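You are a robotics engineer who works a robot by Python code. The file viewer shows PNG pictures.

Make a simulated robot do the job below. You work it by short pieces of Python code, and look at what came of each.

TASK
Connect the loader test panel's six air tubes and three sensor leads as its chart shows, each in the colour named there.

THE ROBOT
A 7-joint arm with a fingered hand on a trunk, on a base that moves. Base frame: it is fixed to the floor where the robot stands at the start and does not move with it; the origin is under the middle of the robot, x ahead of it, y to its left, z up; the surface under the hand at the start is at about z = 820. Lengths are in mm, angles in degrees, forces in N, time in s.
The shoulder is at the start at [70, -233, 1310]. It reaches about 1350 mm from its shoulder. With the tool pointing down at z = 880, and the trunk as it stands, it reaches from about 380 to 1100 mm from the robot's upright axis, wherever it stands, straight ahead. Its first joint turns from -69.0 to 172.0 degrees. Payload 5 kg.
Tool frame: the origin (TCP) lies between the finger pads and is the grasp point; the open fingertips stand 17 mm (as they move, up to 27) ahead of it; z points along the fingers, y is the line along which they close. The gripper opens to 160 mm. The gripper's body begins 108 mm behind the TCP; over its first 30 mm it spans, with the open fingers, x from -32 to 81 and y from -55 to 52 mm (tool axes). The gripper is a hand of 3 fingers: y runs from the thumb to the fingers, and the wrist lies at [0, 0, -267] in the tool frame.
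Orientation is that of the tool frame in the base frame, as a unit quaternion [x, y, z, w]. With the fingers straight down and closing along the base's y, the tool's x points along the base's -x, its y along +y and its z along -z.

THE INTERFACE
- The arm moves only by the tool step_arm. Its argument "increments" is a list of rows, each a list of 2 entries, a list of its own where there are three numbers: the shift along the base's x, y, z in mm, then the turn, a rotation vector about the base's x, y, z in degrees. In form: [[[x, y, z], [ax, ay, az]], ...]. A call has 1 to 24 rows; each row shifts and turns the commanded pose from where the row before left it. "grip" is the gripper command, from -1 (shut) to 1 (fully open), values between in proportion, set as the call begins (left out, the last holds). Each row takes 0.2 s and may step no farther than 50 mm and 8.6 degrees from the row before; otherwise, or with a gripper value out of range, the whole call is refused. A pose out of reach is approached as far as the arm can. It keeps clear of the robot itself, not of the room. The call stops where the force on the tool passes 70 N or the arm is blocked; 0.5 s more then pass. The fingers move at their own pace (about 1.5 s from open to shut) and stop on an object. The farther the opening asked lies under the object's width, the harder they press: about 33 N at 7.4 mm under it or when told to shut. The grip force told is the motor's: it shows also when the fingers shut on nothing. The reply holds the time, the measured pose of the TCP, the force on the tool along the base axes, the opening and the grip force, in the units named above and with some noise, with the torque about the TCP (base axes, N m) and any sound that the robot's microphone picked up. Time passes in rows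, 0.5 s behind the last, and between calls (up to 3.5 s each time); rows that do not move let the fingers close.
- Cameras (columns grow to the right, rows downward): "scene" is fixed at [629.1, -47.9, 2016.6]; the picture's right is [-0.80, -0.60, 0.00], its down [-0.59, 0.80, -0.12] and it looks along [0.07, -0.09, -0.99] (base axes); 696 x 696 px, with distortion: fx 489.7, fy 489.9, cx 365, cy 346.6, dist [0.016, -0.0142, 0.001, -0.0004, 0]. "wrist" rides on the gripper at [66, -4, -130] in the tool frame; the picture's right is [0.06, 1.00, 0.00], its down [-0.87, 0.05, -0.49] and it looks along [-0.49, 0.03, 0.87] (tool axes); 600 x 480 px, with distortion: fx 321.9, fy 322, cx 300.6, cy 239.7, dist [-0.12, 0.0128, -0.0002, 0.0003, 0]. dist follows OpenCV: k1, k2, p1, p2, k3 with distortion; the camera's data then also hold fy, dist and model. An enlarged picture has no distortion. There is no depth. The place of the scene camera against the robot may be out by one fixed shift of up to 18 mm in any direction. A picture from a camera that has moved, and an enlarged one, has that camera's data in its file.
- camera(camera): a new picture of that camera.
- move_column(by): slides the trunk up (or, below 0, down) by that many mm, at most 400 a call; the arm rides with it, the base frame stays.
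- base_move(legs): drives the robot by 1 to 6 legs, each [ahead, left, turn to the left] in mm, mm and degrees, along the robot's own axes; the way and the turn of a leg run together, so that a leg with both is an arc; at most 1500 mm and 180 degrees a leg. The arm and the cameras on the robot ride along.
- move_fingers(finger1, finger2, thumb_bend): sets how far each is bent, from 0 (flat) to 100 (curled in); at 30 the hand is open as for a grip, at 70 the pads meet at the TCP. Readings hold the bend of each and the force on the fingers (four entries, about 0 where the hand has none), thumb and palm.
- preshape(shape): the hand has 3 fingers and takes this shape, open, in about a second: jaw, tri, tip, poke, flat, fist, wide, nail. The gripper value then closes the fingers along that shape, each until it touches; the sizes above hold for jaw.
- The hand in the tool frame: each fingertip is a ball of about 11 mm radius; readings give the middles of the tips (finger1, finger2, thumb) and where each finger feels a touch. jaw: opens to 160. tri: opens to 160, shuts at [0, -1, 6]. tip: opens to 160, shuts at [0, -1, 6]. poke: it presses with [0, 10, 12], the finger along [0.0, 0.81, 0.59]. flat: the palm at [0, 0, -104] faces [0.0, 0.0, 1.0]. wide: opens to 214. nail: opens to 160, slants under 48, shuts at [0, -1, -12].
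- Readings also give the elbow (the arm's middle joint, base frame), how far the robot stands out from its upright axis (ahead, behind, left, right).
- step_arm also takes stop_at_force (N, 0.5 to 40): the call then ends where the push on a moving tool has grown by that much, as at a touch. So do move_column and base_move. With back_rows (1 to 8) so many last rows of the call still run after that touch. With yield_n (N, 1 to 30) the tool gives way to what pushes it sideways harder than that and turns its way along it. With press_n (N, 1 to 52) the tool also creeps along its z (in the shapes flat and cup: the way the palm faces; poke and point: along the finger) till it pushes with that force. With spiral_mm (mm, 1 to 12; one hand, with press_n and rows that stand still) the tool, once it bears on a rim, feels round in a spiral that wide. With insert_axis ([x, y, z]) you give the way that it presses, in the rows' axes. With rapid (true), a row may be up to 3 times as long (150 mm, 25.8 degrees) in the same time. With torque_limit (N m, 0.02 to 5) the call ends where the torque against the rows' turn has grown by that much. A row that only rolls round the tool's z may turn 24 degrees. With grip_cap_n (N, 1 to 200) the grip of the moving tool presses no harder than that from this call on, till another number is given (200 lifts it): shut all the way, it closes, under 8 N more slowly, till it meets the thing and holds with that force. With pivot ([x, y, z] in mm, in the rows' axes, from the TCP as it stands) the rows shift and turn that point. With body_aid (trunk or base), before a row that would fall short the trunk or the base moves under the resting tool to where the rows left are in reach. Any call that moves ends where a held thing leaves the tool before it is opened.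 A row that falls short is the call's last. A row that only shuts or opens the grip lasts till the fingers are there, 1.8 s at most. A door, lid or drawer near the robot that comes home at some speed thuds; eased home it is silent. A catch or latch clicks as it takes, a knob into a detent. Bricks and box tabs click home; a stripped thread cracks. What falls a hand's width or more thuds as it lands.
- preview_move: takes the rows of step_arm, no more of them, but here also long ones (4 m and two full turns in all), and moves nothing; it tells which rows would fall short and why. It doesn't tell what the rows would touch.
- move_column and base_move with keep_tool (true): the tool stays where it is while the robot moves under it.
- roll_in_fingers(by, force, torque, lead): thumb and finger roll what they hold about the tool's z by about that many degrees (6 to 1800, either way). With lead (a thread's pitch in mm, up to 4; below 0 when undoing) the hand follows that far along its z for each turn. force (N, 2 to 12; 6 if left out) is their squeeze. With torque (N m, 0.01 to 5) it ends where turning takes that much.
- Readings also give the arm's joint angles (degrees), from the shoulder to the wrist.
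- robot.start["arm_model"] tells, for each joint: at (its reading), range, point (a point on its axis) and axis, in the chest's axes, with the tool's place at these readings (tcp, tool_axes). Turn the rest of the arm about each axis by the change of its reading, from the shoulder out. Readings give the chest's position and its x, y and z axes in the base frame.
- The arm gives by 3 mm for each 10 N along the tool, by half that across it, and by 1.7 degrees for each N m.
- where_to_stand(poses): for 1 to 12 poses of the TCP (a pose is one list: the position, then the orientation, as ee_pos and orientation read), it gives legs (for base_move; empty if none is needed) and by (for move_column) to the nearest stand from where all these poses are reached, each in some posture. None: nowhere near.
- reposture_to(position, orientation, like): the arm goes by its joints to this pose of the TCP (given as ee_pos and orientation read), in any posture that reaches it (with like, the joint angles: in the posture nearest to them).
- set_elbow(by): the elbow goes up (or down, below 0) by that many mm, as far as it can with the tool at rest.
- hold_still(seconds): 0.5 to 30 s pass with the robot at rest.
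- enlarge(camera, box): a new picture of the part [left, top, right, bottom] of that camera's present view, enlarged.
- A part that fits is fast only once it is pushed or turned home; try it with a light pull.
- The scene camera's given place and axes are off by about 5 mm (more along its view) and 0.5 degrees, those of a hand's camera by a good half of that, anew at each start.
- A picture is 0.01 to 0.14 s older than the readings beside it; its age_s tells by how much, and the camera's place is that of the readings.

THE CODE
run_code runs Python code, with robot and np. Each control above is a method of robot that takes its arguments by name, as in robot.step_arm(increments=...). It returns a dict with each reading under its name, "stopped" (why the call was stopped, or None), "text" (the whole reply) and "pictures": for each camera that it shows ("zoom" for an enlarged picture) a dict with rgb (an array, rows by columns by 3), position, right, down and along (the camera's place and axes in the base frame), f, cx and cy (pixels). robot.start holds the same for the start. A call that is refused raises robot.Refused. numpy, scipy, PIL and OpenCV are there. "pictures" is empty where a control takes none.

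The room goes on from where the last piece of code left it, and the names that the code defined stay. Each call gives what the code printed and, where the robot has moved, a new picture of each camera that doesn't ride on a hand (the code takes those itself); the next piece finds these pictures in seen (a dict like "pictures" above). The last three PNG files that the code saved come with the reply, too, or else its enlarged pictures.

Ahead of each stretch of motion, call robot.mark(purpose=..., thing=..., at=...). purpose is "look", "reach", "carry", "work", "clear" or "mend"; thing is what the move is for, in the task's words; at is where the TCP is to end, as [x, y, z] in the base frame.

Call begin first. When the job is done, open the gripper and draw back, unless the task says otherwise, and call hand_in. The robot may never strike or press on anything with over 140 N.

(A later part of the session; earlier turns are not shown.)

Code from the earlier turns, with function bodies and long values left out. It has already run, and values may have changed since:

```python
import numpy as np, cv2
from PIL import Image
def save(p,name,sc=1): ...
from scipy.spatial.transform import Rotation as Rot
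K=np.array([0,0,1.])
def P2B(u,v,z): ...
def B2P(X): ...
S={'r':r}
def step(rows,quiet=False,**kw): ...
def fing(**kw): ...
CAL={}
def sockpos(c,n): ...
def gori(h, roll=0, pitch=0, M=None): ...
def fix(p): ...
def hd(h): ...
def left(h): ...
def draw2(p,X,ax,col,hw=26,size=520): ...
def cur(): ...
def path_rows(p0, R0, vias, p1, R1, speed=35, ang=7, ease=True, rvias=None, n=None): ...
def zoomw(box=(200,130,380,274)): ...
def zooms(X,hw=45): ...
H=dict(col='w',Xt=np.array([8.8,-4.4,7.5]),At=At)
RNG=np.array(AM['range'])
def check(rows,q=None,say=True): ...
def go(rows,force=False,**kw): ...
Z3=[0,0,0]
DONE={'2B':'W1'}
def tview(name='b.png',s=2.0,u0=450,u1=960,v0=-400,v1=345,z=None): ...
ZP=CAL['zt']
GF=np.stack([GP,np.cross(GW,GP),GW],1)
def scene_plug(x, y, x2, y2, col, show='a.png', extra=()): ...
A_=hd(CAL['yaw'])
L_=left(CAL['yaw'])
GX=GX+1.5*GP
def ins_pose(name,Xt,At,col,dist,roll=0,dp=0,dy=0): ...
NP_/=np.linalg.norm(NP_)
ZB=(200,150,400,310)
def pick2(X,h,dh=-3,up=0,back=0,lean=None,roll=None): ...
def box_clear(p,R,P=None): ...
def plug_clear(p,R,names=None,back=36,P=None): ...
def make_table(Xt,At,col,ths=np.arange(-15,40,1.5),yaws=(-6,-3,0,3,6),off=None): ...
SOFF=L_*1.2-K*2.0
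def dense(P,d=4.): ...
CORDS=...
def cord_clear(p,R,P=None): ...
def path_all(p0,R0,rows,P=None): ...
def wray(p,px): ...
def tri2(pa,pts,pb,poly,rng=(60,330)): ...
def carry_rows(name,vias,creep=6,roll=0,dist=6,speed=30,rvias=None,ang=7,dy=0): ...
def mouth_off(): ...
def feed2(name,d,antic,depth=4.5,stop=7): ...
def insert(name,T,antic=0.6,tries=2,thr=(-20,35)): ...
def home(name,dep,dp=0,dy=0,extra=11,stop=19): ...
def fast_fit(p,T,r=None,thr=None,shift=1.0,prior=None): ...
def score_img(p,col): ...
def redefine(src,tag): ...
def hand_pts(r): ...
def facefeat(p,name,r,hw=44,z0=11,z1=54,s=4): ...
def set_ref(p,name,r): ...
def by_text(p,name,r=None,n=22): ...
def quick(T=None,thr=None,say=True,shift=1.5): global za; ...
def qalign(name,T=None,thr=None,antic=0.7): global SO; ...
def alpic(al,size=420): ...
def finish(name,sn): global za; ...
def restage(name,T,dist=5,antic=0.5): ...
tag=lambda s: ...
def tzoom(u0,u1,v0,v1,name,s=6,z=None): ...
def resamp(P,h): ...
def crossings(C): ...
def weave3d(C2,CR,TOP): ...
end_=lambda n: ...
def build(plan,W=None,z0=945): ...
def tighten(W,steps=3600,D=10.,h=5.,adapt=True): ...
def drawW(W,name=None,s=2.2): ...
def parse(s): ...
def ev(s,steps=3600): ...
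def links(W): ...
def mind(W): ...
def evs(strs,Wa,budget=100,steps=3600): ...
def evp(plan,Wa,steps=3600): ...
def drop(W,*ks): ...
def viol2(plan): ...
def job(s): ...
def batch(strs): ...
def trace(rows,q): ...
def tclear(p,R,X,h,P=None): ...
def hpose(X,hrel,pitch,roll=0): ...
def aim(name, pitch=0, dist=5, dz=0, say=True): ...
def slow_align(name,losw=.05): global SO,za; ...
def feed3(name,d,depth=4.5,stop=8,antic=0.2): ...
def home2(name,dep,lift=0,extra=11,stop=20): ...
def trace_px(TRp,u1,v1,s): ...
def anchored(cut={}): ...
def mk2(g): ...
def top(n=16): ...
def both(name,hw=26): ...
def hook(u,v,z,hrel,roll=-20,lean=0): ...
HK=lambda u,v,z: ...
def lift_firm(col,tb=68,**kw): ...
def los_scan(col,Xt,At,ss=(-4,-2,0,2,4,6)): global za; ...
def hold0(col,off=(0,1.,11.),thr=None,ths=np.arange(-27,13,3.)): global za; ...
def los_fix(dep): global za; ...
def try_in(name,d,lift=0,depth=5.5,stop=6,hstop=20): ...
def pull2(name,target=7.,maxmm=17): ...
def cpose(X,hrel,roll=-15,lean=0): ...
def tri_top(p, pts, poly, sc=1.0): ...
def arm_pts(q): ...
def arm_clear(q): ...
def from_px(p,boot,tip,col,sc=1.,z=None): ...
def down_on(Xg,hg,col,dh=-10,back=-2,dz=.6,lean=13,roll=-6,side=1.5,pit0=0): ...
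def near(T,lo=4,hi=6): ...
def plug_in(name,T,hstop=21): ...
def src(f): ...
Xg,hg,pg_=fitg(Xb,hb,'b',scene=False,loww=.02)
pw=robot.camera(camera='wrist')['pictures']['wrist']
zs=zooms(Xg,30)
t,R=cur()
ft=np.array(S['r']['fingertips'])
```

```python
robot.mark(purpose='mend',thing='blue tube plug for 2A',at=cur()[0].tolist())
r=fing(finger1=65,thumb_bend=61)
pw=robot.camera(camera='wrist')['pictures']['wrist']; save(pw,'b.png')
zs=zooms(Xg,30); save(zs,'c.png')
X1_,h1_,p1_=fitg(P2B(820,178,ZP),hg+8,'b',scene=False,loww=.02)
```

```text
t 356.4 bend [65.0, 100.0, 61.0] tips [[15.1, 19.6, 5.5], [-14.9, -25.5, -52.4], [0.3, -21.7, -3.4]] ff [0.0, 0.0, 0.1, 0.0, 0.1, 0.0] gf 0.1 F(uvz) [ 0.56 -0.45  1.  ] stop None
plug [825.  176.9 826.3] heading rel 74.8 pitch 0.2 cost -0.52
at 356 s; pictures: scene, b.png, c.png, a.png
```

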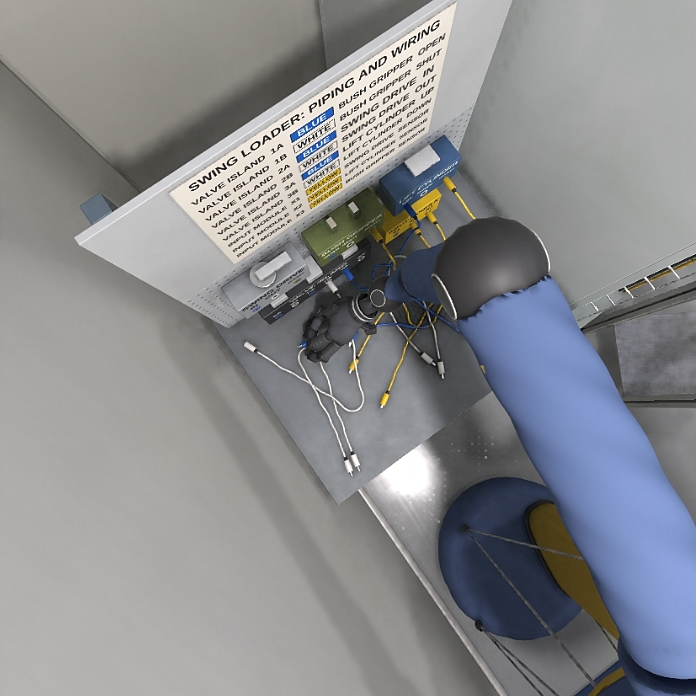

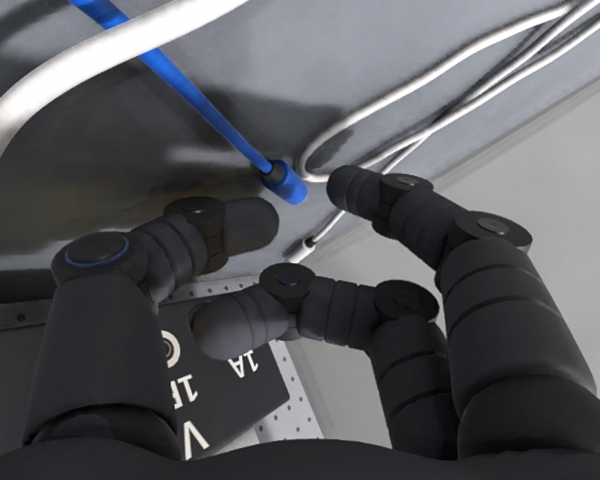

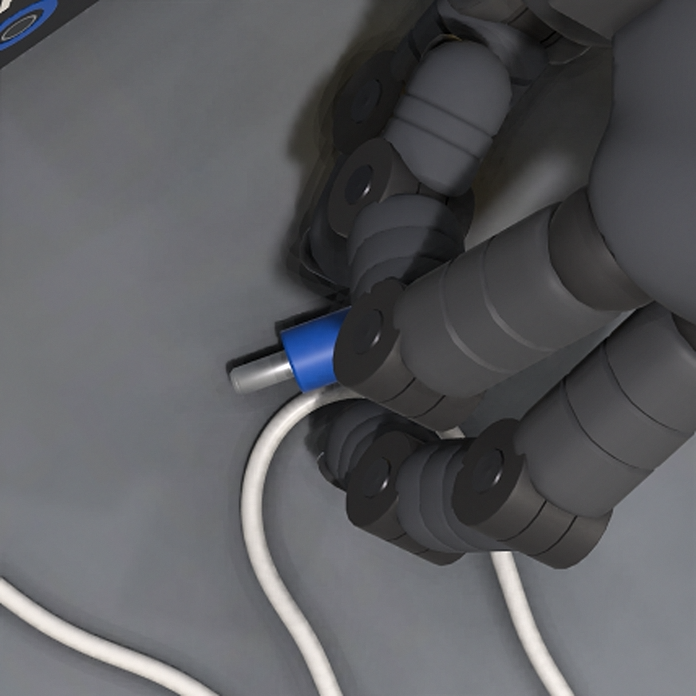

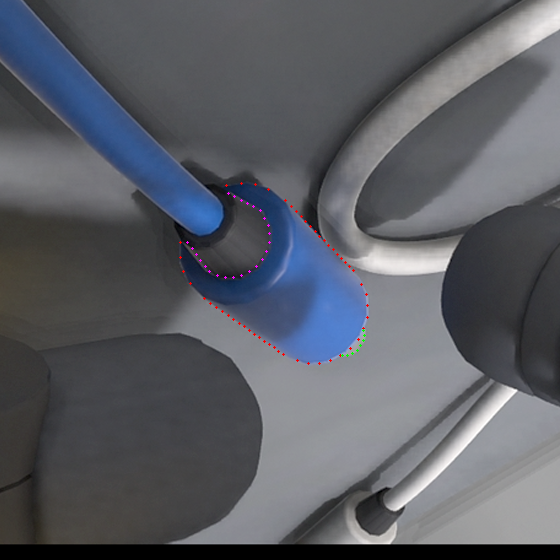

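```python
t,R=cur(); ft=np.array(S['r']['fingertips']); print([B2P(t+R.apply(f)).round(1) for f in ft])
Q=[]
for px in [(375,100),(345,122),(318,141),(303,158),(302,170),(312,178),(328,177),(380,155)]:
    o,d=wray(pw,np.array(px,float)); Q.append(o+d*(822.3-o[2])/d[2])
print(np.round(B2P(np.array(Q))))
Xg,hg=np.r_[X1_[:2],ZP],h1_
for rl in (-6,-8,-10):
    pg,Rg=pick2(Xg,hg,dh=-10,up=.6,back=-2,lean=13,roll=rl); print(rl,B2P(pg),lows(pg,Rg),tclear(pg,Rg,Xg,hg),B2P(pg+Rg.apply(ft[0])).round(1))
    # closing sweep heights of the finger1 ball
    print('   closed ball',B2P(pg+Rg.apply([15.3,8,0.])).round(1))
```

```text
[array([802.2, 184.7, 842.6]), array([844.9, 129.5, 880.2]), array([840.2, 161.2, 840. ])]
[[771. 172. 822.]
 [786. 172. 822.]
 [799. 171. 822.]
 [810. 175. 822.]
 [817. 183. 822.]
 [820. 197. 822.]
 [815. 208. 822.]
 [788. 223. 822.]]
-6 [829.4  174.9  838.38] (np.float64(3.3), np.float64(-2.4)) (1.9, 'thtip') [805.6 182.5 833.9]
   closed ball [813.4 172.3 832.4]
-8 [829.02 175.03 838.55] (np.float64(2.7), np.float64(-0.8)) (1.9, 'thtip') [805.5 182.7 833.2]
   closed ball [813.2 172.5 832.1]
-10 [828.64 175.17 838.71] (np.float64(2.0), np.float64(0.7)) (1.9, 'thtip') [805.3 183.  832.5]
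   closed ball [813.  172.7 831.8]
at 356 s; pictures: none, as the robot has not moved
```

```python
pg,Rg=pick2(Xg+left(hg)*.5,hg,dh=-10,up=.6,back=-2,lean=13,roll=-6)
p8,R8=pick2(Xg+left(hg)*.5,hg,dh=-10,up=.6,back=-2,lean=13,roll=-8)
a=hd(hg); p0,R0=cur()
robot.mark(purpose='mend',thing='white loop beside the blue plug',at=(p8+a*15).tolist())
pts=[p8-a*18+K*9.5,p8-a*30+K*6,p8-a*29+K*.5,p8-a*15,p8,p8+a*10,p8+a*15]
rv=np.degrees((R8*R0.inv()).as_rotvec()); rows=[]; q=p0
for i,b in enumerate(pts): rows.append([(b-q).tolist(),(rv/2).tolist() if i<2 else Z3]); q=b
r=go(rows); print(r['finger forces'])
save(robot.camera(camera='wrist')['pictures']['wrist'],'b.png'); save(zooms(Xg,30),'c.png')
```

```text
sim: rows 7 margin 28 clear 74 ok True end [ -5.  94. -86.  83.  50.   5.  42.] elbow [ 650.  -48. 1493.]
t 358.4 P [834.   187.57 838.9 ] F(uvz) [ 0.4  -0.92  3.4 ] M [-0.06, -0.06, 0.0] open 29.2 gf 1.1 J [-5.7, 93.7, -86.1, 82.5, 50.1, 4.8, 42.6] stop: None
[0.0, 0.0, 0.1, 0.0, 1.7, 0.0]
at 358 s; pictures: scene, b.png, c.png
```

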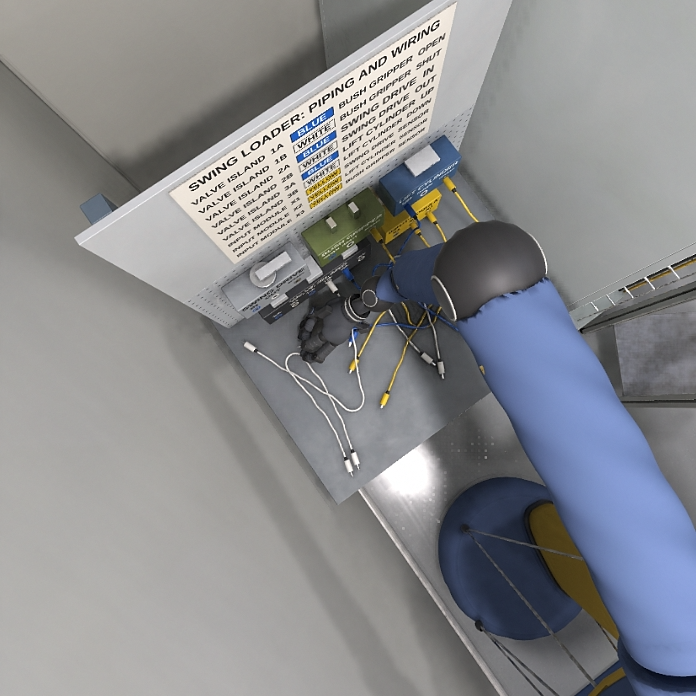

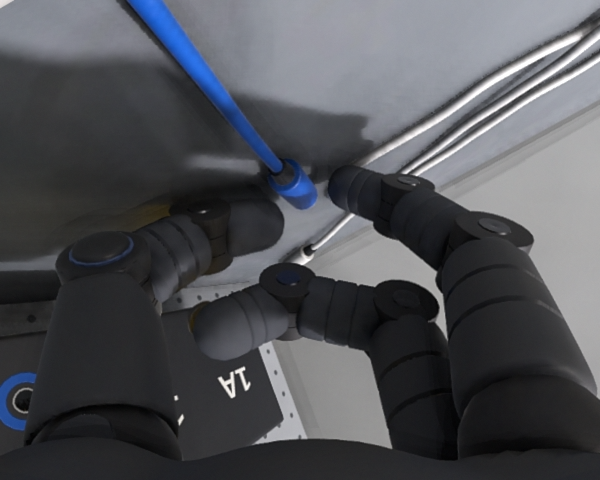

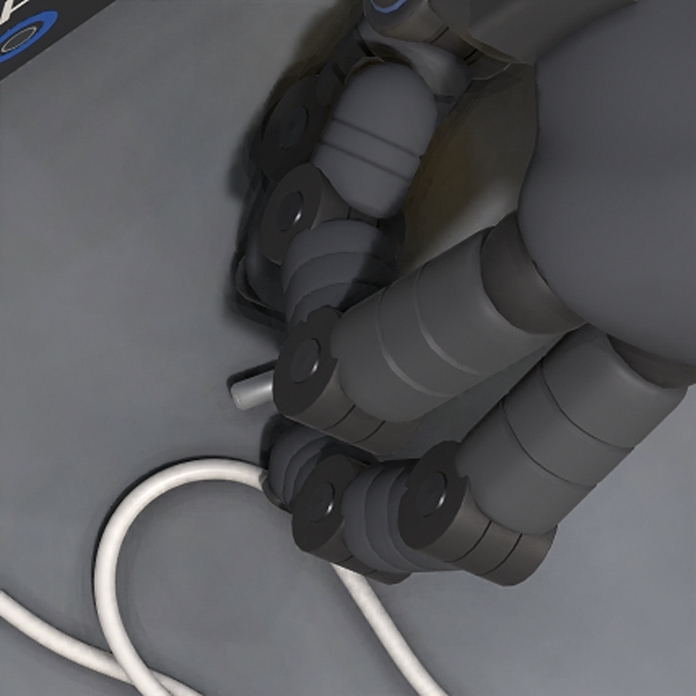

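```python
X1_,h1_,p1_=fitg(Xg,hg,'b',scene=False,loww=.02,wide=False)
Xg,hg=np.r_[X1_[:2],ZP],h1_; a=hd(hg)
pg,Rg=pick2(Xg+left(hg)*1.,hg,dh=-10,up=.6,back=-2,lean=13,roll=-6)
robot.mark(purpose='reach',thing='blue tube plug for 2A',at=pg.tolist())
p0,R0=cur(); rv=np.degrees((Rg*R0.inv()).as_rotvec()); m=p0*.7+pg*.3+K*2.5
r=go([[(m-p0).tolist(),(rv*.7).tolist()],[(pg-m).tolist(),(rv*.3).tolist()]]); print(r['finger forces'])
t,R=cur(); X,h_,p_=fitg(Xg,hg,'b',scene=False,loww=.02,wide=False); pg2,_=pick2(np.r_[X[:2],ZP]+left(h_)*1.,h_,dh=-10,back=-2,up=.6,lean=13,roll=-6); e=pg2-t
print('plug in tool',R.inv().apply(X-t),'to go',np.round([e@hd(h_),e@left(h_),e[2]],1)); save(zooms(Xg,30),'c.png')
```

```text
plug [823.7 177.6 825.7] heading rel 74.9 pitch -0.0 cost -0.52
sim: rows 2 margin 31 clear 69 ok True end [ -7.  93. -87.  81.  53.   7.  44.] elbow [ 649.  -50. 1488.]
t 359.4 P [827.84 176.82 840.3 ] F(uvz) [-0.84  0.99  1.  ] M [-0.02, -0.04, 0.01] open 29.6 gf 0.5 J [-6.6, 93.4, -87.2, 81.5, 53.1, 6.5, 44.1] stop: None
[0.0, 0.0, 0.0, 0.0, 1.1, 0.0]
plug [824.5 177.  826.1] heading rel 74.7 pitch 0.4 cost -0.52
plug in tool [10.44 -3.16  8.56] to go [-1.5 -0.5 -1.2]
at 359 s; pictures: scene, a.png, c.png
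```

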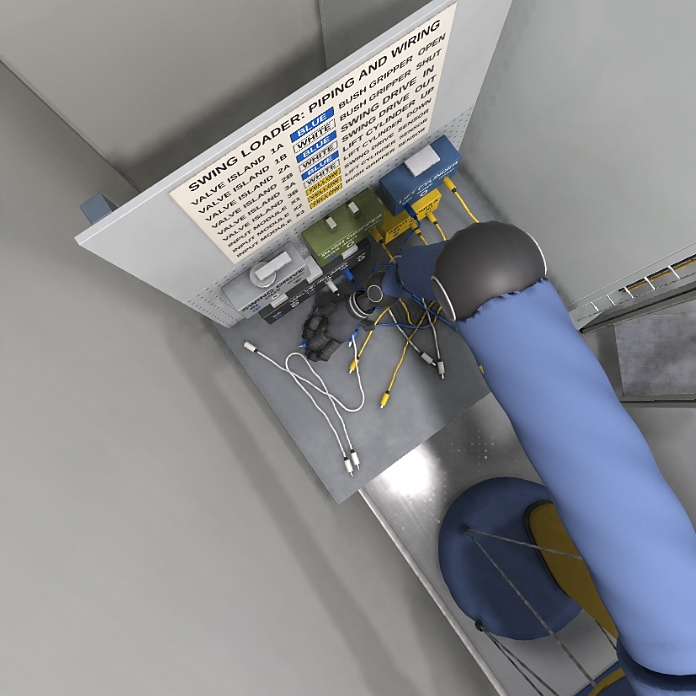

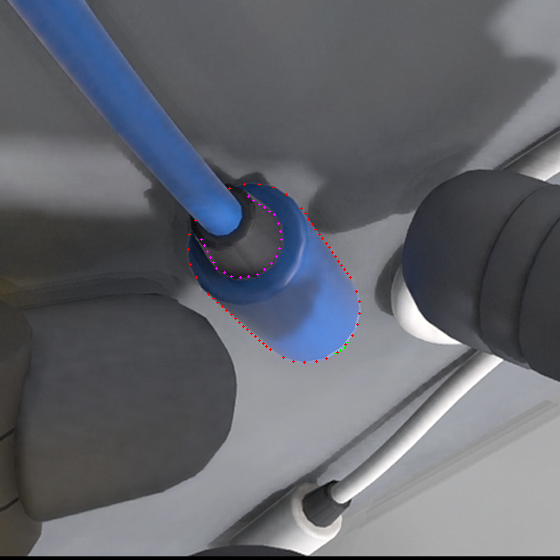

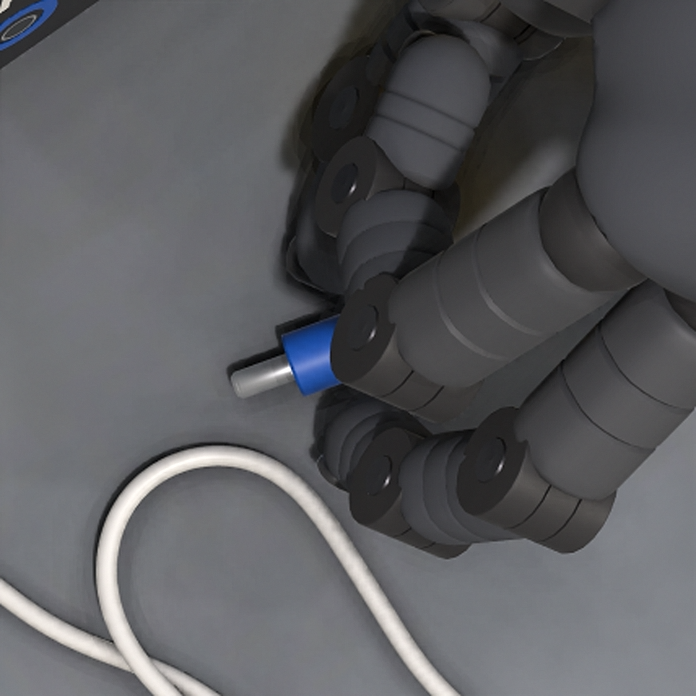

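```python
step([[(-hd(hg)*1.0-K*1.0).tolist(),Z3]])
r=fing(finger1=78)
ft=np.array(r['fingertips']); print('tip distance',np.linalg.norm(ft[0]-ft[2]).round(1))
save(zoomw(ZB),'a.png')
```

```text
t 360.1 P [827.49 174.3  839.9 ] F(uvz) [ 0.59 -0.55  1.6 ] M [-0.09, -0.03, 0.03] open 29.7 gf 1.0 J [-6.7, 93.3, -87.2, 81.5, 53.2, 6.4, 44.1] stop: None
t 361.4 bend [74.0, 100.0, 62.0] tips [[15.3, 5.0, -1.0], [-14.9, -25.5, -52.4], [-0.5, -18.8, -3.5]] ff [20.4, 0.0, 0.1, 0.1, 19.2, 0.1] gf 19.6 F(uvz) [ 1.56 -1.61  4.3 ] stop None
tip distance 28.7
at 361 s; pictures: scene, a.png
```

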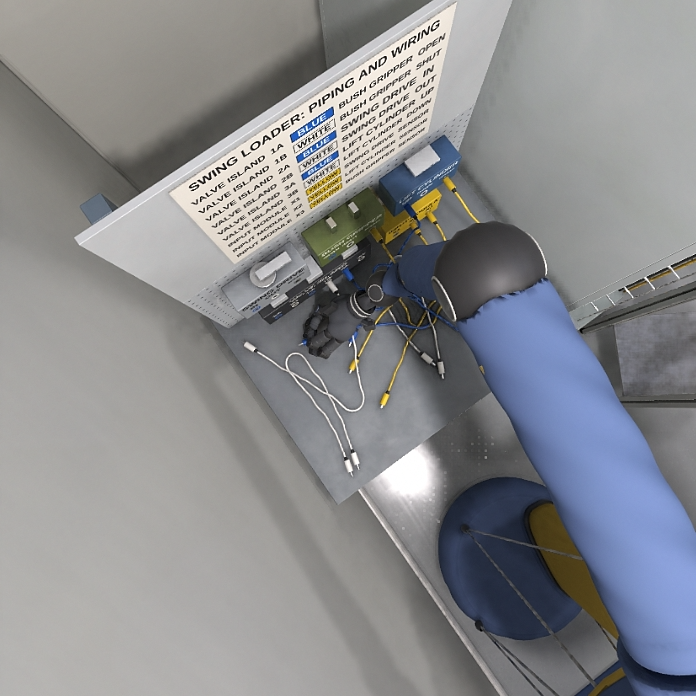

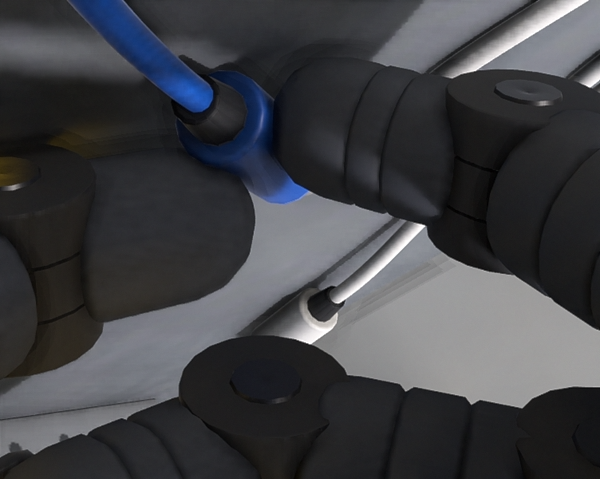

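```python
robot.mark(purpose='carry',thing='blue tube plug for 2A',at=(sockpos(CAL,'2A')-A_*25).tolist())
r=step([[(K*4).tolist(),Z3],[(K*6).tolist(),Z3]],quiet=True); print('lifted ff',r['finger forces'],r['fingertips'])
hold0('b',off=(1,1.5,11))
t,R=cur(); zs=fix(zooms(H['X'],14)); Image.fromarray(draw2(zs,H['X'],H['ax'],'b',hw=34,size=560)).save('c.png')
```

```text
lifted ff [17.2, 0.1, 0.1, 0.1, 18.5, 0.0] [[15.3, 5.0, -1.0], [-14.9, -25.5, -52.4], [-0.5, -18.8, -3.5]]
first guess [ 8.51 -6.96  8.88] [-12.   0.] -0.24
hold [ 8.85 -6.89  8.11] [-0.6   0.34  0.72] cost -0.282 x [ 0.1 -0.  -0.8 -0.1 -0.2] | behind 6.6 off axis 8.1 R [15.  17.8] yaw,pitch [76.1  2.5]
los costs [-0.27 -0.27 -0.28 -0.26 -0.25 -0.24] -> -0.8
hold [ 9.17 -6.86  7.39] [-0.6   0.34  0.72] behind 5.9 off axis 7.8 yaw,pitch [76.3  2.2]
at 362 s; pictures: scene, a.png, c.png
```

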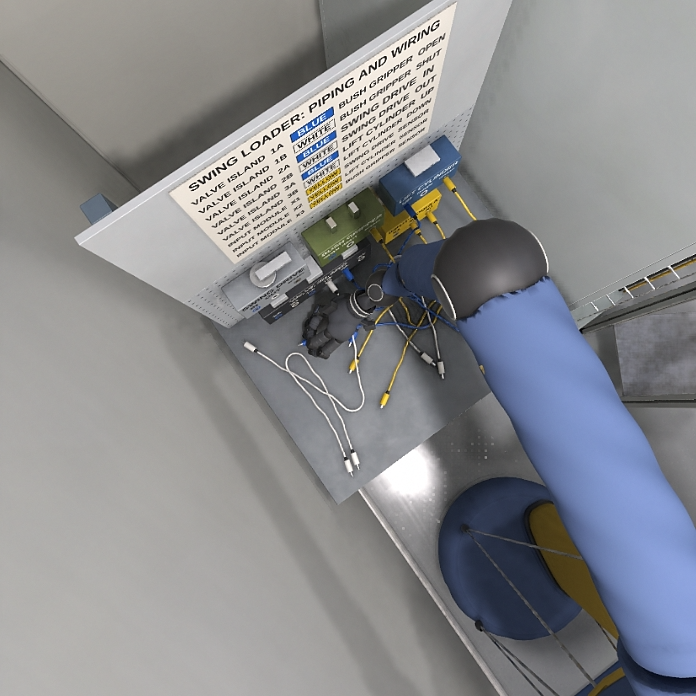

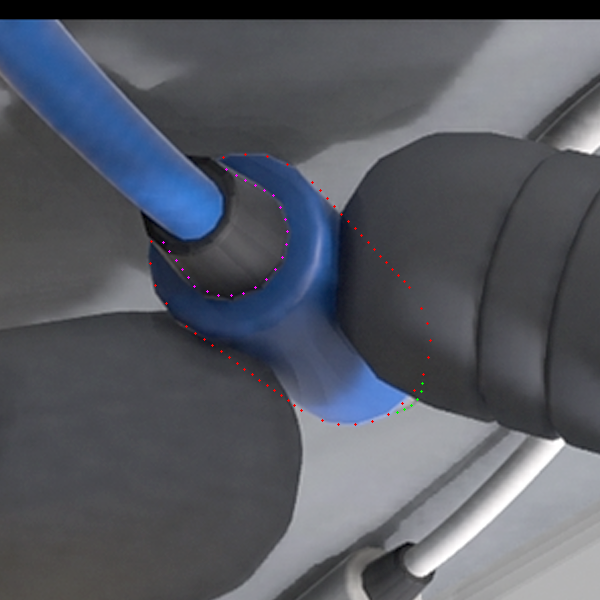

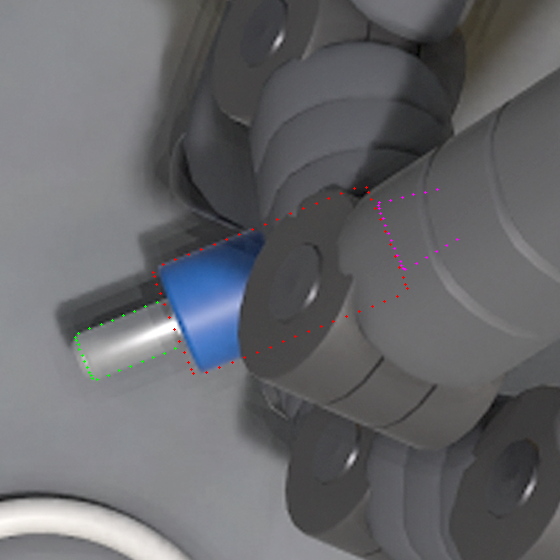

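```python
name='2A'; col='b'
TB=make_table(H['Xt'],H['At'],col,ths=np.arange(-12,40,1.5))
P=hand_pts(S['r'])
At=Rot.from_rotvec(-NP_*np.radians(3)).apply(H['At'])
for roll in (-8,-12,-15,-18):
    pb,Rb=ins_pose(name,H['Xt'],At,col,-12,roll,0,0); print(roll,box_clear(pb,Rb,P),plug_clear(pb,Rb,P=P),cord_clear(pb,Rb,P))
roll=-15
pb,Rb=ins_pose(name,H['Xt'],At,col,8,roll,0,0); pb+=SOFF-K*.5
p0,R0=cur(); print(B2P(p0),B2P(pb))
vias=[P2B(830,160,872),P2B(842,122,888),pb-A_*14+L_*3+K*1]
rows=path_rows(p0,R0,vias,pb,Rb,speed=28,ang=7,rvias=[(.82,Rb)])
ok,q=check(rows); path_all(p0,R0,rows,P); print(arm_clear(q))
```

```text
-8 (7.6, 'f1d') {'2B': (2.7, 'thd')} {'2B': (6, 'thmid')}
-12 (7.6, 'f1d') {'2B': (5.0, 'thd')} {'2B': (9, 'thd')}
-15 (7.6, 'f1d') {'2B': (7.1, 'thd')} {'2B': (10, 'thd')}
-18 (7.6, 'f1d') {'2B': (9.0, 'thd')} {'2B': (11, 'thd')}
[827.34 175.8  848.83] [879.76 101.88 883.8 ]
sim: rows 13 margin 31 clear 78 ok True end [  8. 101. -75. 103. -21. -45. 111.] elbow [ 645.  -50. 1568.]
0 [827. 173. 854.] box (31.1, 'thm') wall 176 tab 13 {} {'2B': (22, 'thm')}
1 [828. 169. 862.] box (39.9, 'thm') wall 177 tab 21 {} {'2B': (15, 'thm')}
2 [829. 164. 868.] box (48.5, 'thm') wall 179 tab 29 {} {'2B': (13, 'thm')}
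3 [830. 159. 873.] box (53.8, 'thd') wall 181 tab 34 {} {'2B': (16, 'thm')}
4 [833. 152. 878.] box (57.2, 'thd') wall 185 tab 39 {} {'2B': (21, 'thm')}
5 [835. 144. 882.] box (60.3, 'thd') wall 189 tab 43 {} {}
6 [837. 136. 885.] box (61.6, 'thtip') wall 191 tab 46 {} {}
7 [840. 128. 887.] box (61.0, 'thtip') wall 191 tab 48 {} {'2B': (24, 'thd')}
8 [842. 121. 888.] box (60.8, 'thtip') wall 191 tab 49 {} {'2B': (23, 'thd')}
9 [847. 115. 887.] box (58.2, 'thtip') wall 190 tab 48 {} {'2B': (21, 'thd')}
10 [855. 110. 886.] box (52.8, 'thtip') wall 189 tab 47 {} {'2B': (19, 'thd')}
11 [869. 104. 885.] box (38.4, 'f1d') wall 189 tab 45 {'2B': (21.9, 'thd')} {'2B': (13, 'thd')}
12 [880. 102. 884.] box (27.6, 'f1d') wall 191 tab 44 {'2B': (13.4, 'thd')} {'2B': (10, 'thd')}
{}
at 362 s; pictures: none, as the robot has not moved
```

```python
robot.mark(purpose='carry',thing='blue tube plug to 2A',at=pb.tolist())
r=go(rows); print(r['finger forces'],r['fingertips'])
d=qalign(name,TB); zs=both(name)
```

```text
sim: rows 13 margin 31 clear 78 ok True end [  8. 101. -75. 103. -21. -45. 111.] elbow [ 645.  -50. 1568.]
t 365.3 P [878.87 102.11 884.5 ] F(uvz) [ 0.88 -0.14  0.6 ] M [-0.01, 0.01, 0.02] open 13.0 gf 17.1 J [7.4, 101.5, -75.0, 103.1, -20.3, -44.7, 110.4] stop: None
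[16.8, 0.0, 0.0, 0.0, 17.9, 0.0] [[15.3, 5.0, -1.0], [-14.9, -25.5, -52.4], [0.2, -18.2, -3.7]]
quick: Xt [ 9.29 -7.    7.36] th [3.19 0.  ] cost -0.22 yaw,pitch [0.2 0.1]
socket by text 0.81 off [ 0.    0.87 -1.05] socket-tip [ 9.75 -0.33  2.67]
at 366 s; pictures: scene, a.png
```

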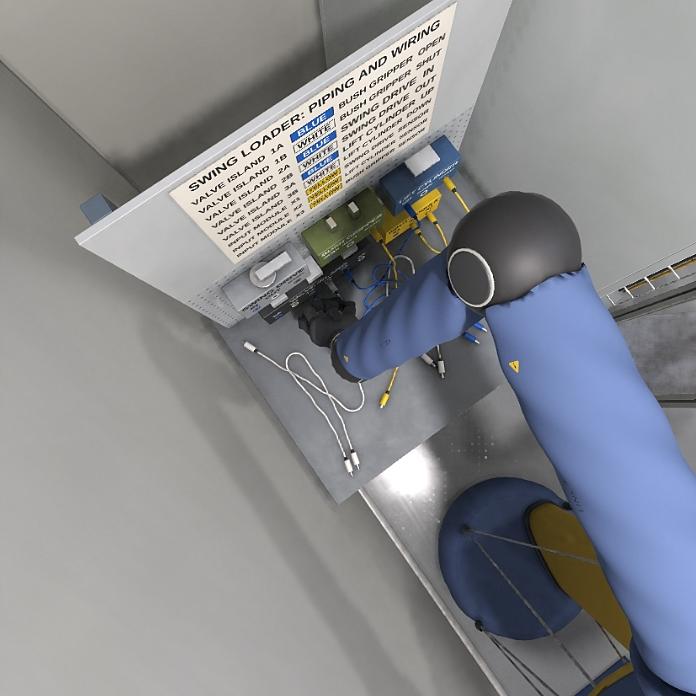

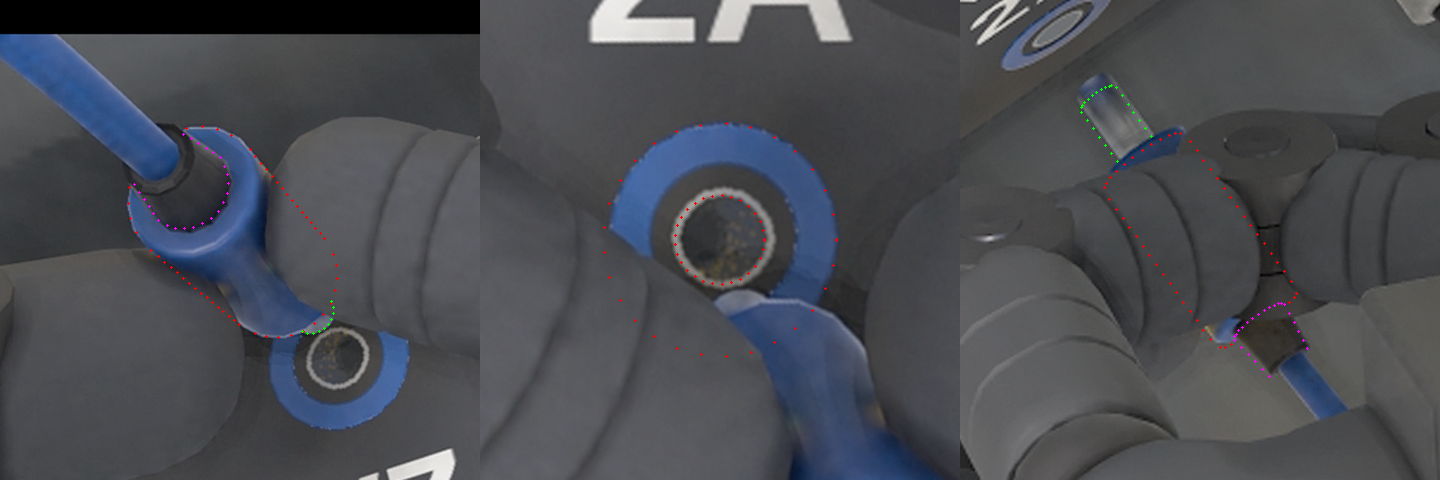

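```python
robot.mark(purpose='work',thing='blue tube plug into 2A',at=(cur()[0]+A_*22).tolist())
sn=plug_in(name,TB)
print(sn)
if sn: finish(name,sn)
else: zs=both(name)
```

```text
quick: Xt [ 9.17 -6.9   7.25] th [ 4.15 -0.01] cost -0.23 yaw,pitch [0.2 1. ]
socket by text 0.82 off [ 0.    0.65 -1.24] socket-tip [ 9.11 -0.22  2.07]
t 367.4 P [891.61  99.94 884.8 ] F(uvz) [-4.82 -0.68 -1.2 ] M [0.03, 0.02, -0.02] open 12.9 gf 17.4 J [7.4, 101.5, -74.9, 101.6, -20.1, -43.1, 109.8] stop: None
   fed [13.9 -0.8  1.1] pin depth by hand 4.8 F 4.8 ff [16.3, 0.1, 0.0, 0.0, 17.8, 0.0] []
quick: Xt [ 9.32 -7.08  7.26] th [ 6.29 -0.23] cost -0.24 yaw,pitch [-0.1  3. ]
socket by text 0.78 off [ 0.    0.32 -1.57] socket-tip [-4.57  0.45 -0.13]
t 370.2 P [904.61 103.93 886.7 ] F(uvz) [-7.01 -1.37 -0.2 ] M [0.03, 0.04, 0.0] open 13.1 gf 22.8 J [7.7, 101.5, -74.4, 99.8, -20.3, -40.4, 109.4] stop: stopped in row 10: the held thing left the tool; the commanded pose is now the measured one
   pushed [13.   2.9  2.6] ['heard: snap'] ff [20.2, 0.1, 0.0, 0.1, 25.7, 0.1] [14.9, 3.1, -3.1] [0.7, -20.9, -4.5]
True
snap True
pull 7.8 mm -> 6.0 N [] ff [11.9, 0.0, 0.0, 0.1, 16.8, 0.1] None
J [7.6, 101.5, -74.5, 100.4, -20.4, -41.6, 109.5] elbow [ 639.  -45. 1574.] cl 114 P [903.8 104.2 887.6] base [-137.2, 61.5, 63.1] ff [11.9, 0.0, 0.0, 0.1, 16.8, 0.1] stop None []
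at 372 s; pictures: scene, c.png, a.png
```

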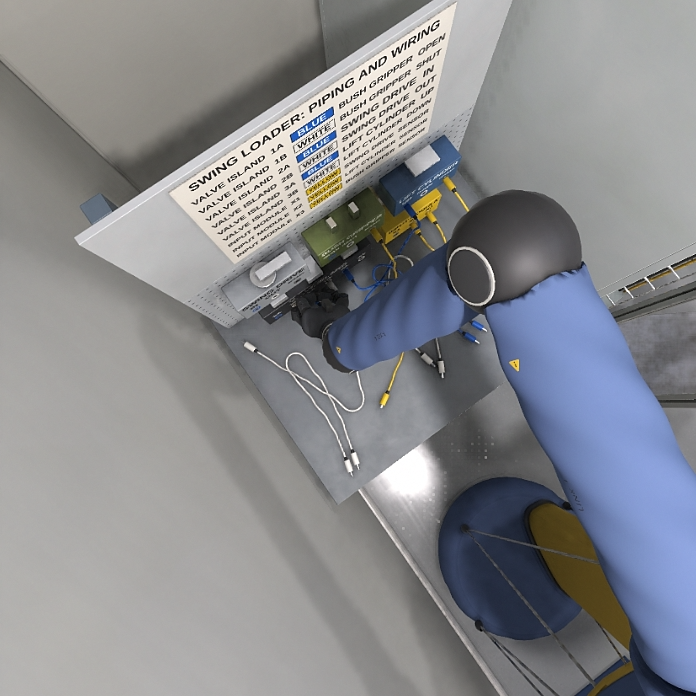

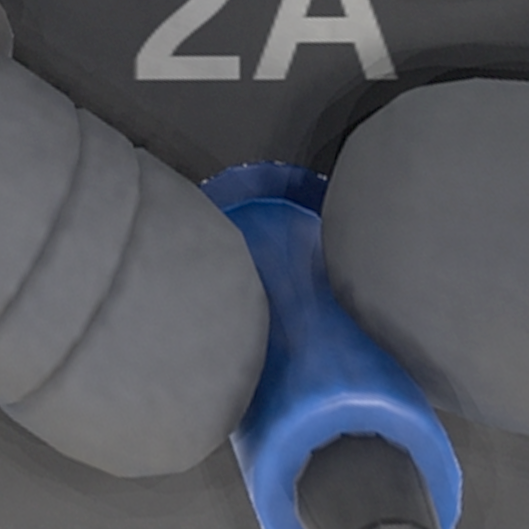

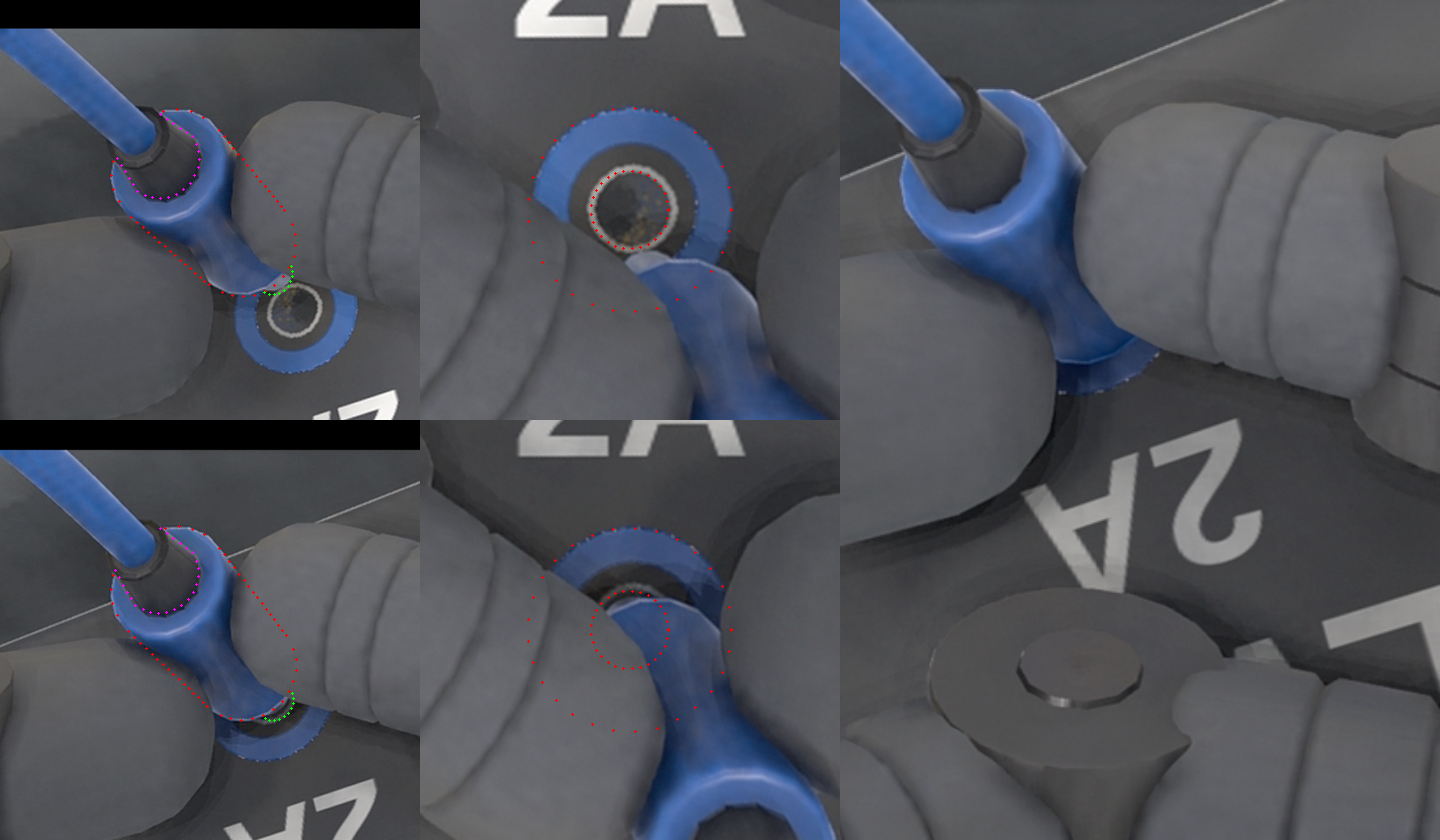

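```python
DONE['2A']='B1'
robot.mark(purpose='clear',thing='blue tube plug in 2A',at=(cur()[0]-A_*60+K*30).tolist())
r=fing(finger1=65,thumb_bend=61)
tview('b.png'); save(robot.camera(camera='wrist')['pictures']['wrist'],'c.png')
```

```text
t 372.9 bend [64.0, 100.0, 61.0] tips [[14.6, 24.0, 6.7], [-14.9, -25.5, -52.4], [-0.1, -18.4, -5.8]] ff [7.4, 0.0, 0.0, 0.0, 9.1, 0.0] gf 7.5 F(uvz) [-9.58 -7.53  1.3 ] stop None
at 373 s; pictures: scene, b.png, c.png
```

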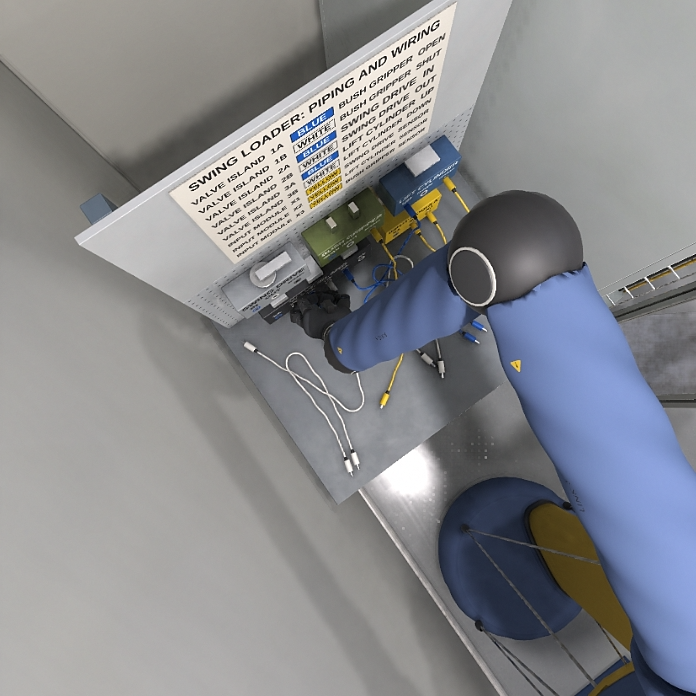

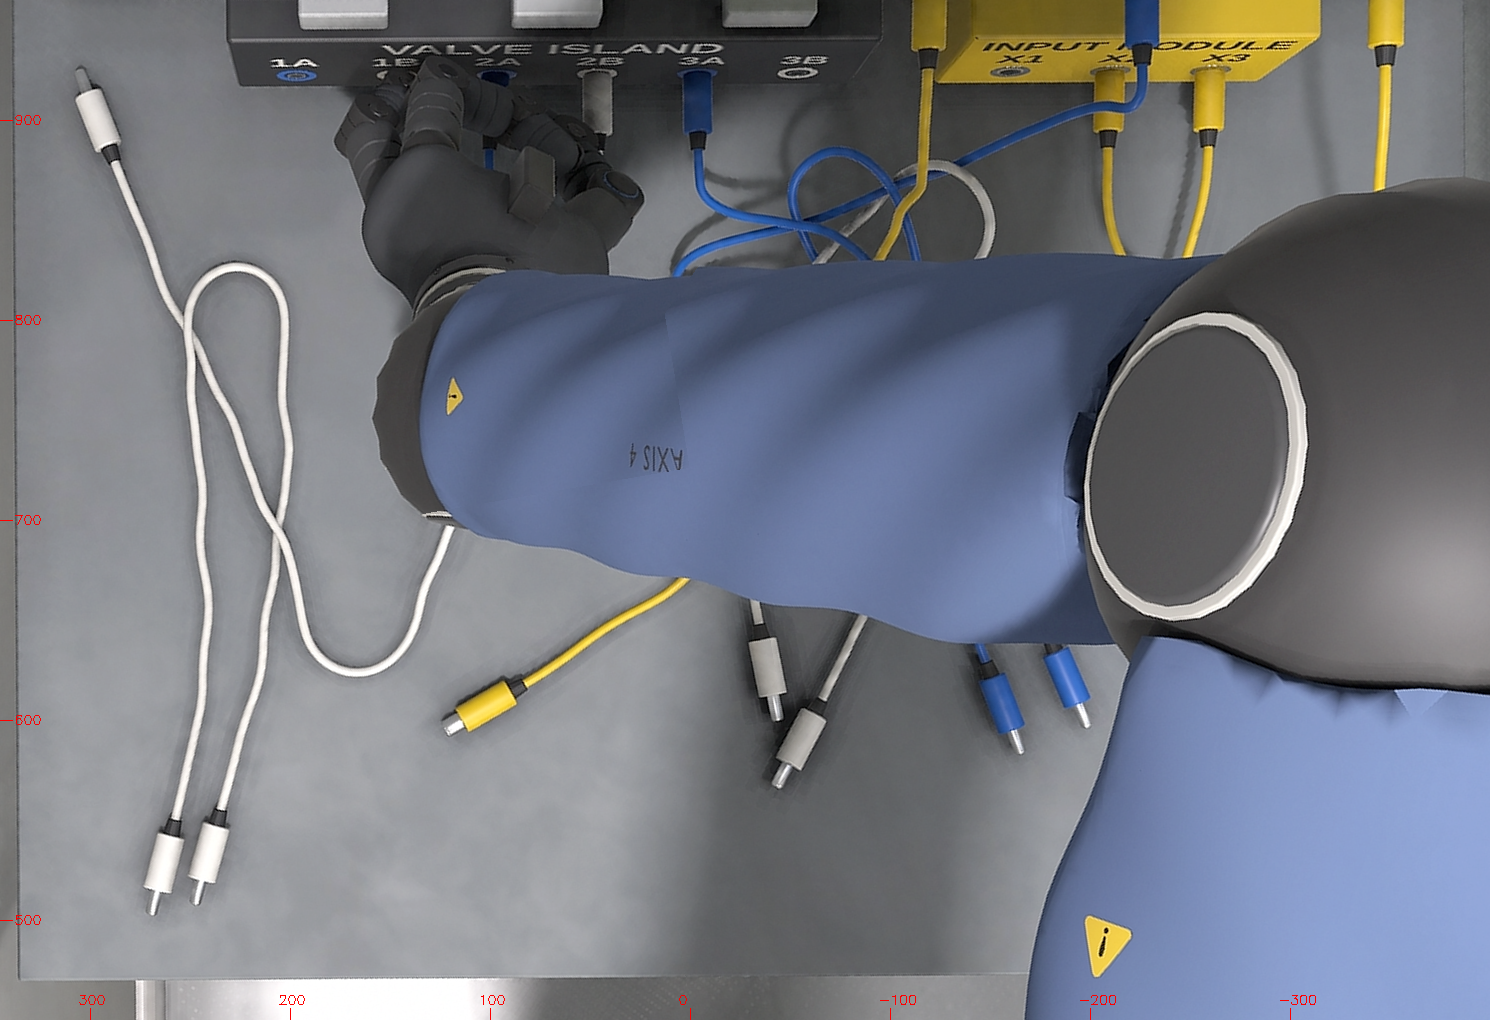

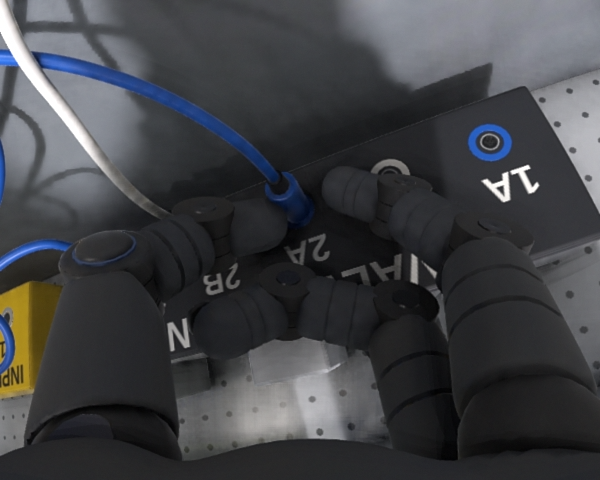

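```python
Xa,ha=scene_plug(985,660,1021,752,'b',show='a.png'); Xn,hn=scene_plug(1050,638,1086,727,'b',show='c.png')
d=Xn-Xa; print('mate along,left',round(d@hd(ha),1),round(d@left(ha),1))
for y in (21,16,12):
    rr={'fingertips':[[15,y,0],[0,0,0],[0,-19,0]]}; Pq=hand_pts(rr)
    for dh in (-20,-10,0):
        pg,Rg=pick2(Xa,ha,dh=dh,up=.6,back=-2,lean=13,roll=-6); print(y,dh,tclear(pg,Rg,Xa,ha,Pq),tclear(pg,Rg,Xn,hn,Pq))
CORDS['2A']=dense([P2B(876,98,873),P2B(850,100,868),P2B(820,90,852),P2B(795,65,835)])
p0,R0=cur(); ph,Rh=pick2(Xa,ha,dh=-10,up=26,back=-2,lean=13,roll=-6); print(B2P(ph))
Rm=gori(90-17.5,-12,-5,GF)
vias=[p0-A_*22+K*8-L_*3,p0-A_*70+K*45,P2B(740,60,945),P2B(660,-40,935),P2B(612,-135,895)]
rows=path_rows(p0,R0,vias,ph,Rh,speed=45,ang=8,rvias=[(.1,R0),(.52,Rm)])
ok,q=check(rows); trace(rows,None); path_all(p0,R0,rows); print(arm_clear(q))
```

```text
plug [ 608.1  -155.83  826.63] heading rel -159.0
plug [ 620.99 -188.17  826.63] heading rel -156.7
mate along,left -0.4 34.8
21 -20 (-0.2, 'thtip') (-1.5, 'f1tip')
21 -10 (1.9, 'thtip') (-1.8, 'f1tip')
21 0 (2.9, 'thtip') (-1.9, 'f1tip')
16 -20 (-0.2, 'thtip') (1.1, 'f1tip')
16 -10 (1.0, 'f1tip') (1.3, 'f1tip')
16 0 (0.2, 'f1tip') (1.7, 'f1tip')
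12 -20 (-1.4, 'f1tip') (2.5, 'f1tip')
12 -10 (-2.3, 'f1tip') (2.9, 'f1tip')
12 0 (-3.1, 'f1tip') (3.8, 'f1tip')
[ 607.1  -151.07  863.78]
sim: rows 28 margin 3 clear 63 ok True end [-63. 106. -42.  89. -11.  52. -91.] elbow [ 655.   79. 1529.]
     [  7. 103. -75. 105. -21. -44. 111.] 39 144 [ 642.  -52. 1584.]
     [  2. 110. -81. 112.   6. -39.  85.] 32 178 [ 628.  -48. 1650.]
     [ -3. 112. -89. 113.  30. -24.  58.] 31 186 [ 624.  -38. 1670.]
     [ -7. 112. -94. 110.  42.  -6.  39.] 34 181 [ 624.  -29. 1672.]
     [-11. 112. -96. 105.  46.  11.  24.] 35 161 [ 628.  -20. 1663.]
     [-15. 109. -95.  98.  48.  28.   9.] 36 123 [ 636.  -13. 1641.]
     [-21. 107. -91.  93.  45.  44.  -8.] 39 86 [ 643.   -4. 1614.]
     [-33. 106. -79.  90.  33.  54. -33.] 33 64 [ 649.   20. 1590.]
     [-53. 107. -59.  89.  15.  56. -63.] 13 67 [ 653.   67. 1559.]
     [-63. 106. -42.  89. -11.  52. -91.] 3 81 [ 655.   79. 1529.]
     [-63. 106. -42.  89. -11.  52. -91.] 3 81 [ 655.   79. 1529.]
0 [876. 101. 894.] box (23.2, 'f1d') wall 192 tab 54 {'2B': (21.4, 'thtip'), '2A': (7.1, 'thtip')} {'2B': (18, 'thd'), '2A': (12, 'thtip')}
1 [854. 104. 913.] box (48.5, 'f1d') wall 195 tab 73 {} {}
2 [842. 105. 923.] box (63.3, 'thtip') wall 199 tab 83 {} {}
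3 [830. 104. 930.] box (72.6, 'thtip') wall 207 tab 90 {} {}
4 [817.  99. 933.] box (83.0, 'thtip') wall 219 tab 94 {} {}
5 [804.  93. 937.] box (94.3, 'thd') wall 231 tab 98 {} {}
6 [790.  87. 940.] box (99, None) wall 243 tab 101 {} {}
7 [775.  80. 942.] box (99, None) wall 252 tab 104 {} {}
8 [761.  72. 944.] box (99, None) wall 261 tab 106 {} {}
9 [748.  65. 945.] box (99, None) wall 270 tab 107 {} {}
10 [736.  57. 945.] box (99, None) wall 280 tab 108 {} {}
11 [724.  48. 945.] box (99, None) wall 292 tab 108 {} {}
12 [714.  38. 944.] box (99, None) wall 285 tab 107 {} {}
13 [704.  26. 943.] box (99, None) wall 273 tab 107 {} {}
14 [694.  12. 942.] box (99, None) wall 260 tab 106 {} {}
15 [684.  -2. 940.] box (99, None) wall 249 tab 104 {} {}
16 [674. -17. 938.] box (99, None) wall 237 tab 102 {} {}
17 [665. -32. 936.] box (99, None) wall 228 tab 100 {} {}
18 [657. -46. 934.] box (99, None) wall 222 tab 97 {} {}
19 [648. -60. 931.] box (99, None) wall 218 tab 94 {} {}
20 [639. -76. 926.] box (99, None) wall 215 tab 89 {} {}
21 [631. -92. 921.] box (99, None) wall 214 tab 82 {} {}
22 [ 624. -107.  914.] box (99, None) wall 216 tab 74 {} {}
23 [ 618. -120.  906.] box (99, None) wall 212 tab 66 {} {}
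24 [ 613. -132.  898.] box (99, None) wall 205 tab 57 {} {}
25 [ 610. -141.  887.] box (99, None) wall 201 tab 46 {} {}
26 [ 608. -149.  871.] box (99, None) wall 200 tab 30 {} {}
27 [ 607. -151.  864.] box (99, None) wall 200 tab 23 {} {}
{'GS': 39}
at 373 s; pictures: a.png, c.png
```

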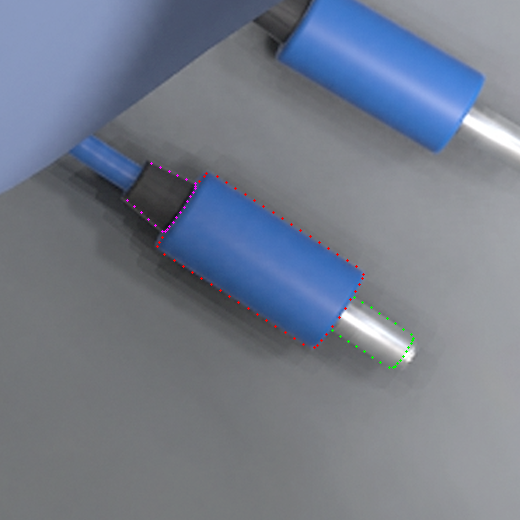

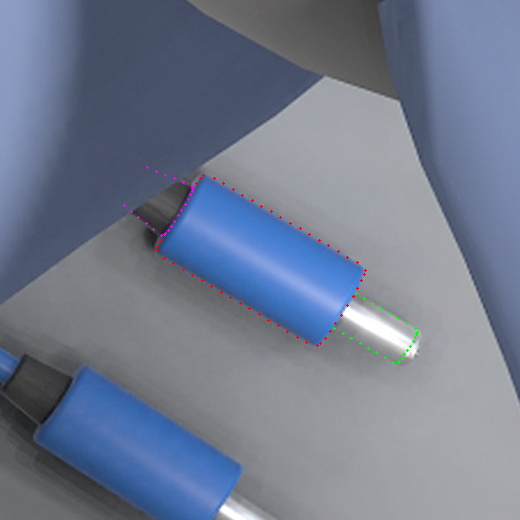

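```python
print(RNG)
for dh in (-10,-14):
    ph,Rh=pick2(Xa,ha,dh=dh,up=26,back=-2,lean=13,roll=-6)
    rows=path_rows(p0,R0,vias,ph,Rh,speed=45,ang=8.3,rvias=[(.1,R0),(.52,Rm)])
    ok,q=check(rows)
    r2=path_rows(p0,R0,vias,ph,Rh,rvias=[(.1,R0),(.52,Rm)],n=24); print(robot.preview_move(increments=r2)['text'][:600])
```

```text
[[ -66.  170.]
 [ -23.  147.]
 [-147.  147.]
 [   2.  144.]
 [ -84.   84.]
 [-115.  115.]
 [-172.  172.]]
sim: rows 27 margin 3 clear 63 ok True end [-63. 106. -42.  89. -11.  52. -91.] elbow [ 655.   79. 1529.]
every row is in reach
fingertips at the last pose, as now bent (base frame): [[536.0, -347.0, 862.0], [569.0, -289.0, 899.0], [541.0, -307.0, 861.0]]
sim: rows 27 margin 3 clear 63 ok True end [-63. 105. -43.  88.  -6.  54. -86.] elbow [ 656.   72. 1526.]
every row is in reach
fingertips at the last pose, as now bent (base frame): [[534.0, -348.0, 863.0], [572.0, -292.0, 899.0], [543.0, -308.0, 861.0]]
at 373 s; pictures: scene
```

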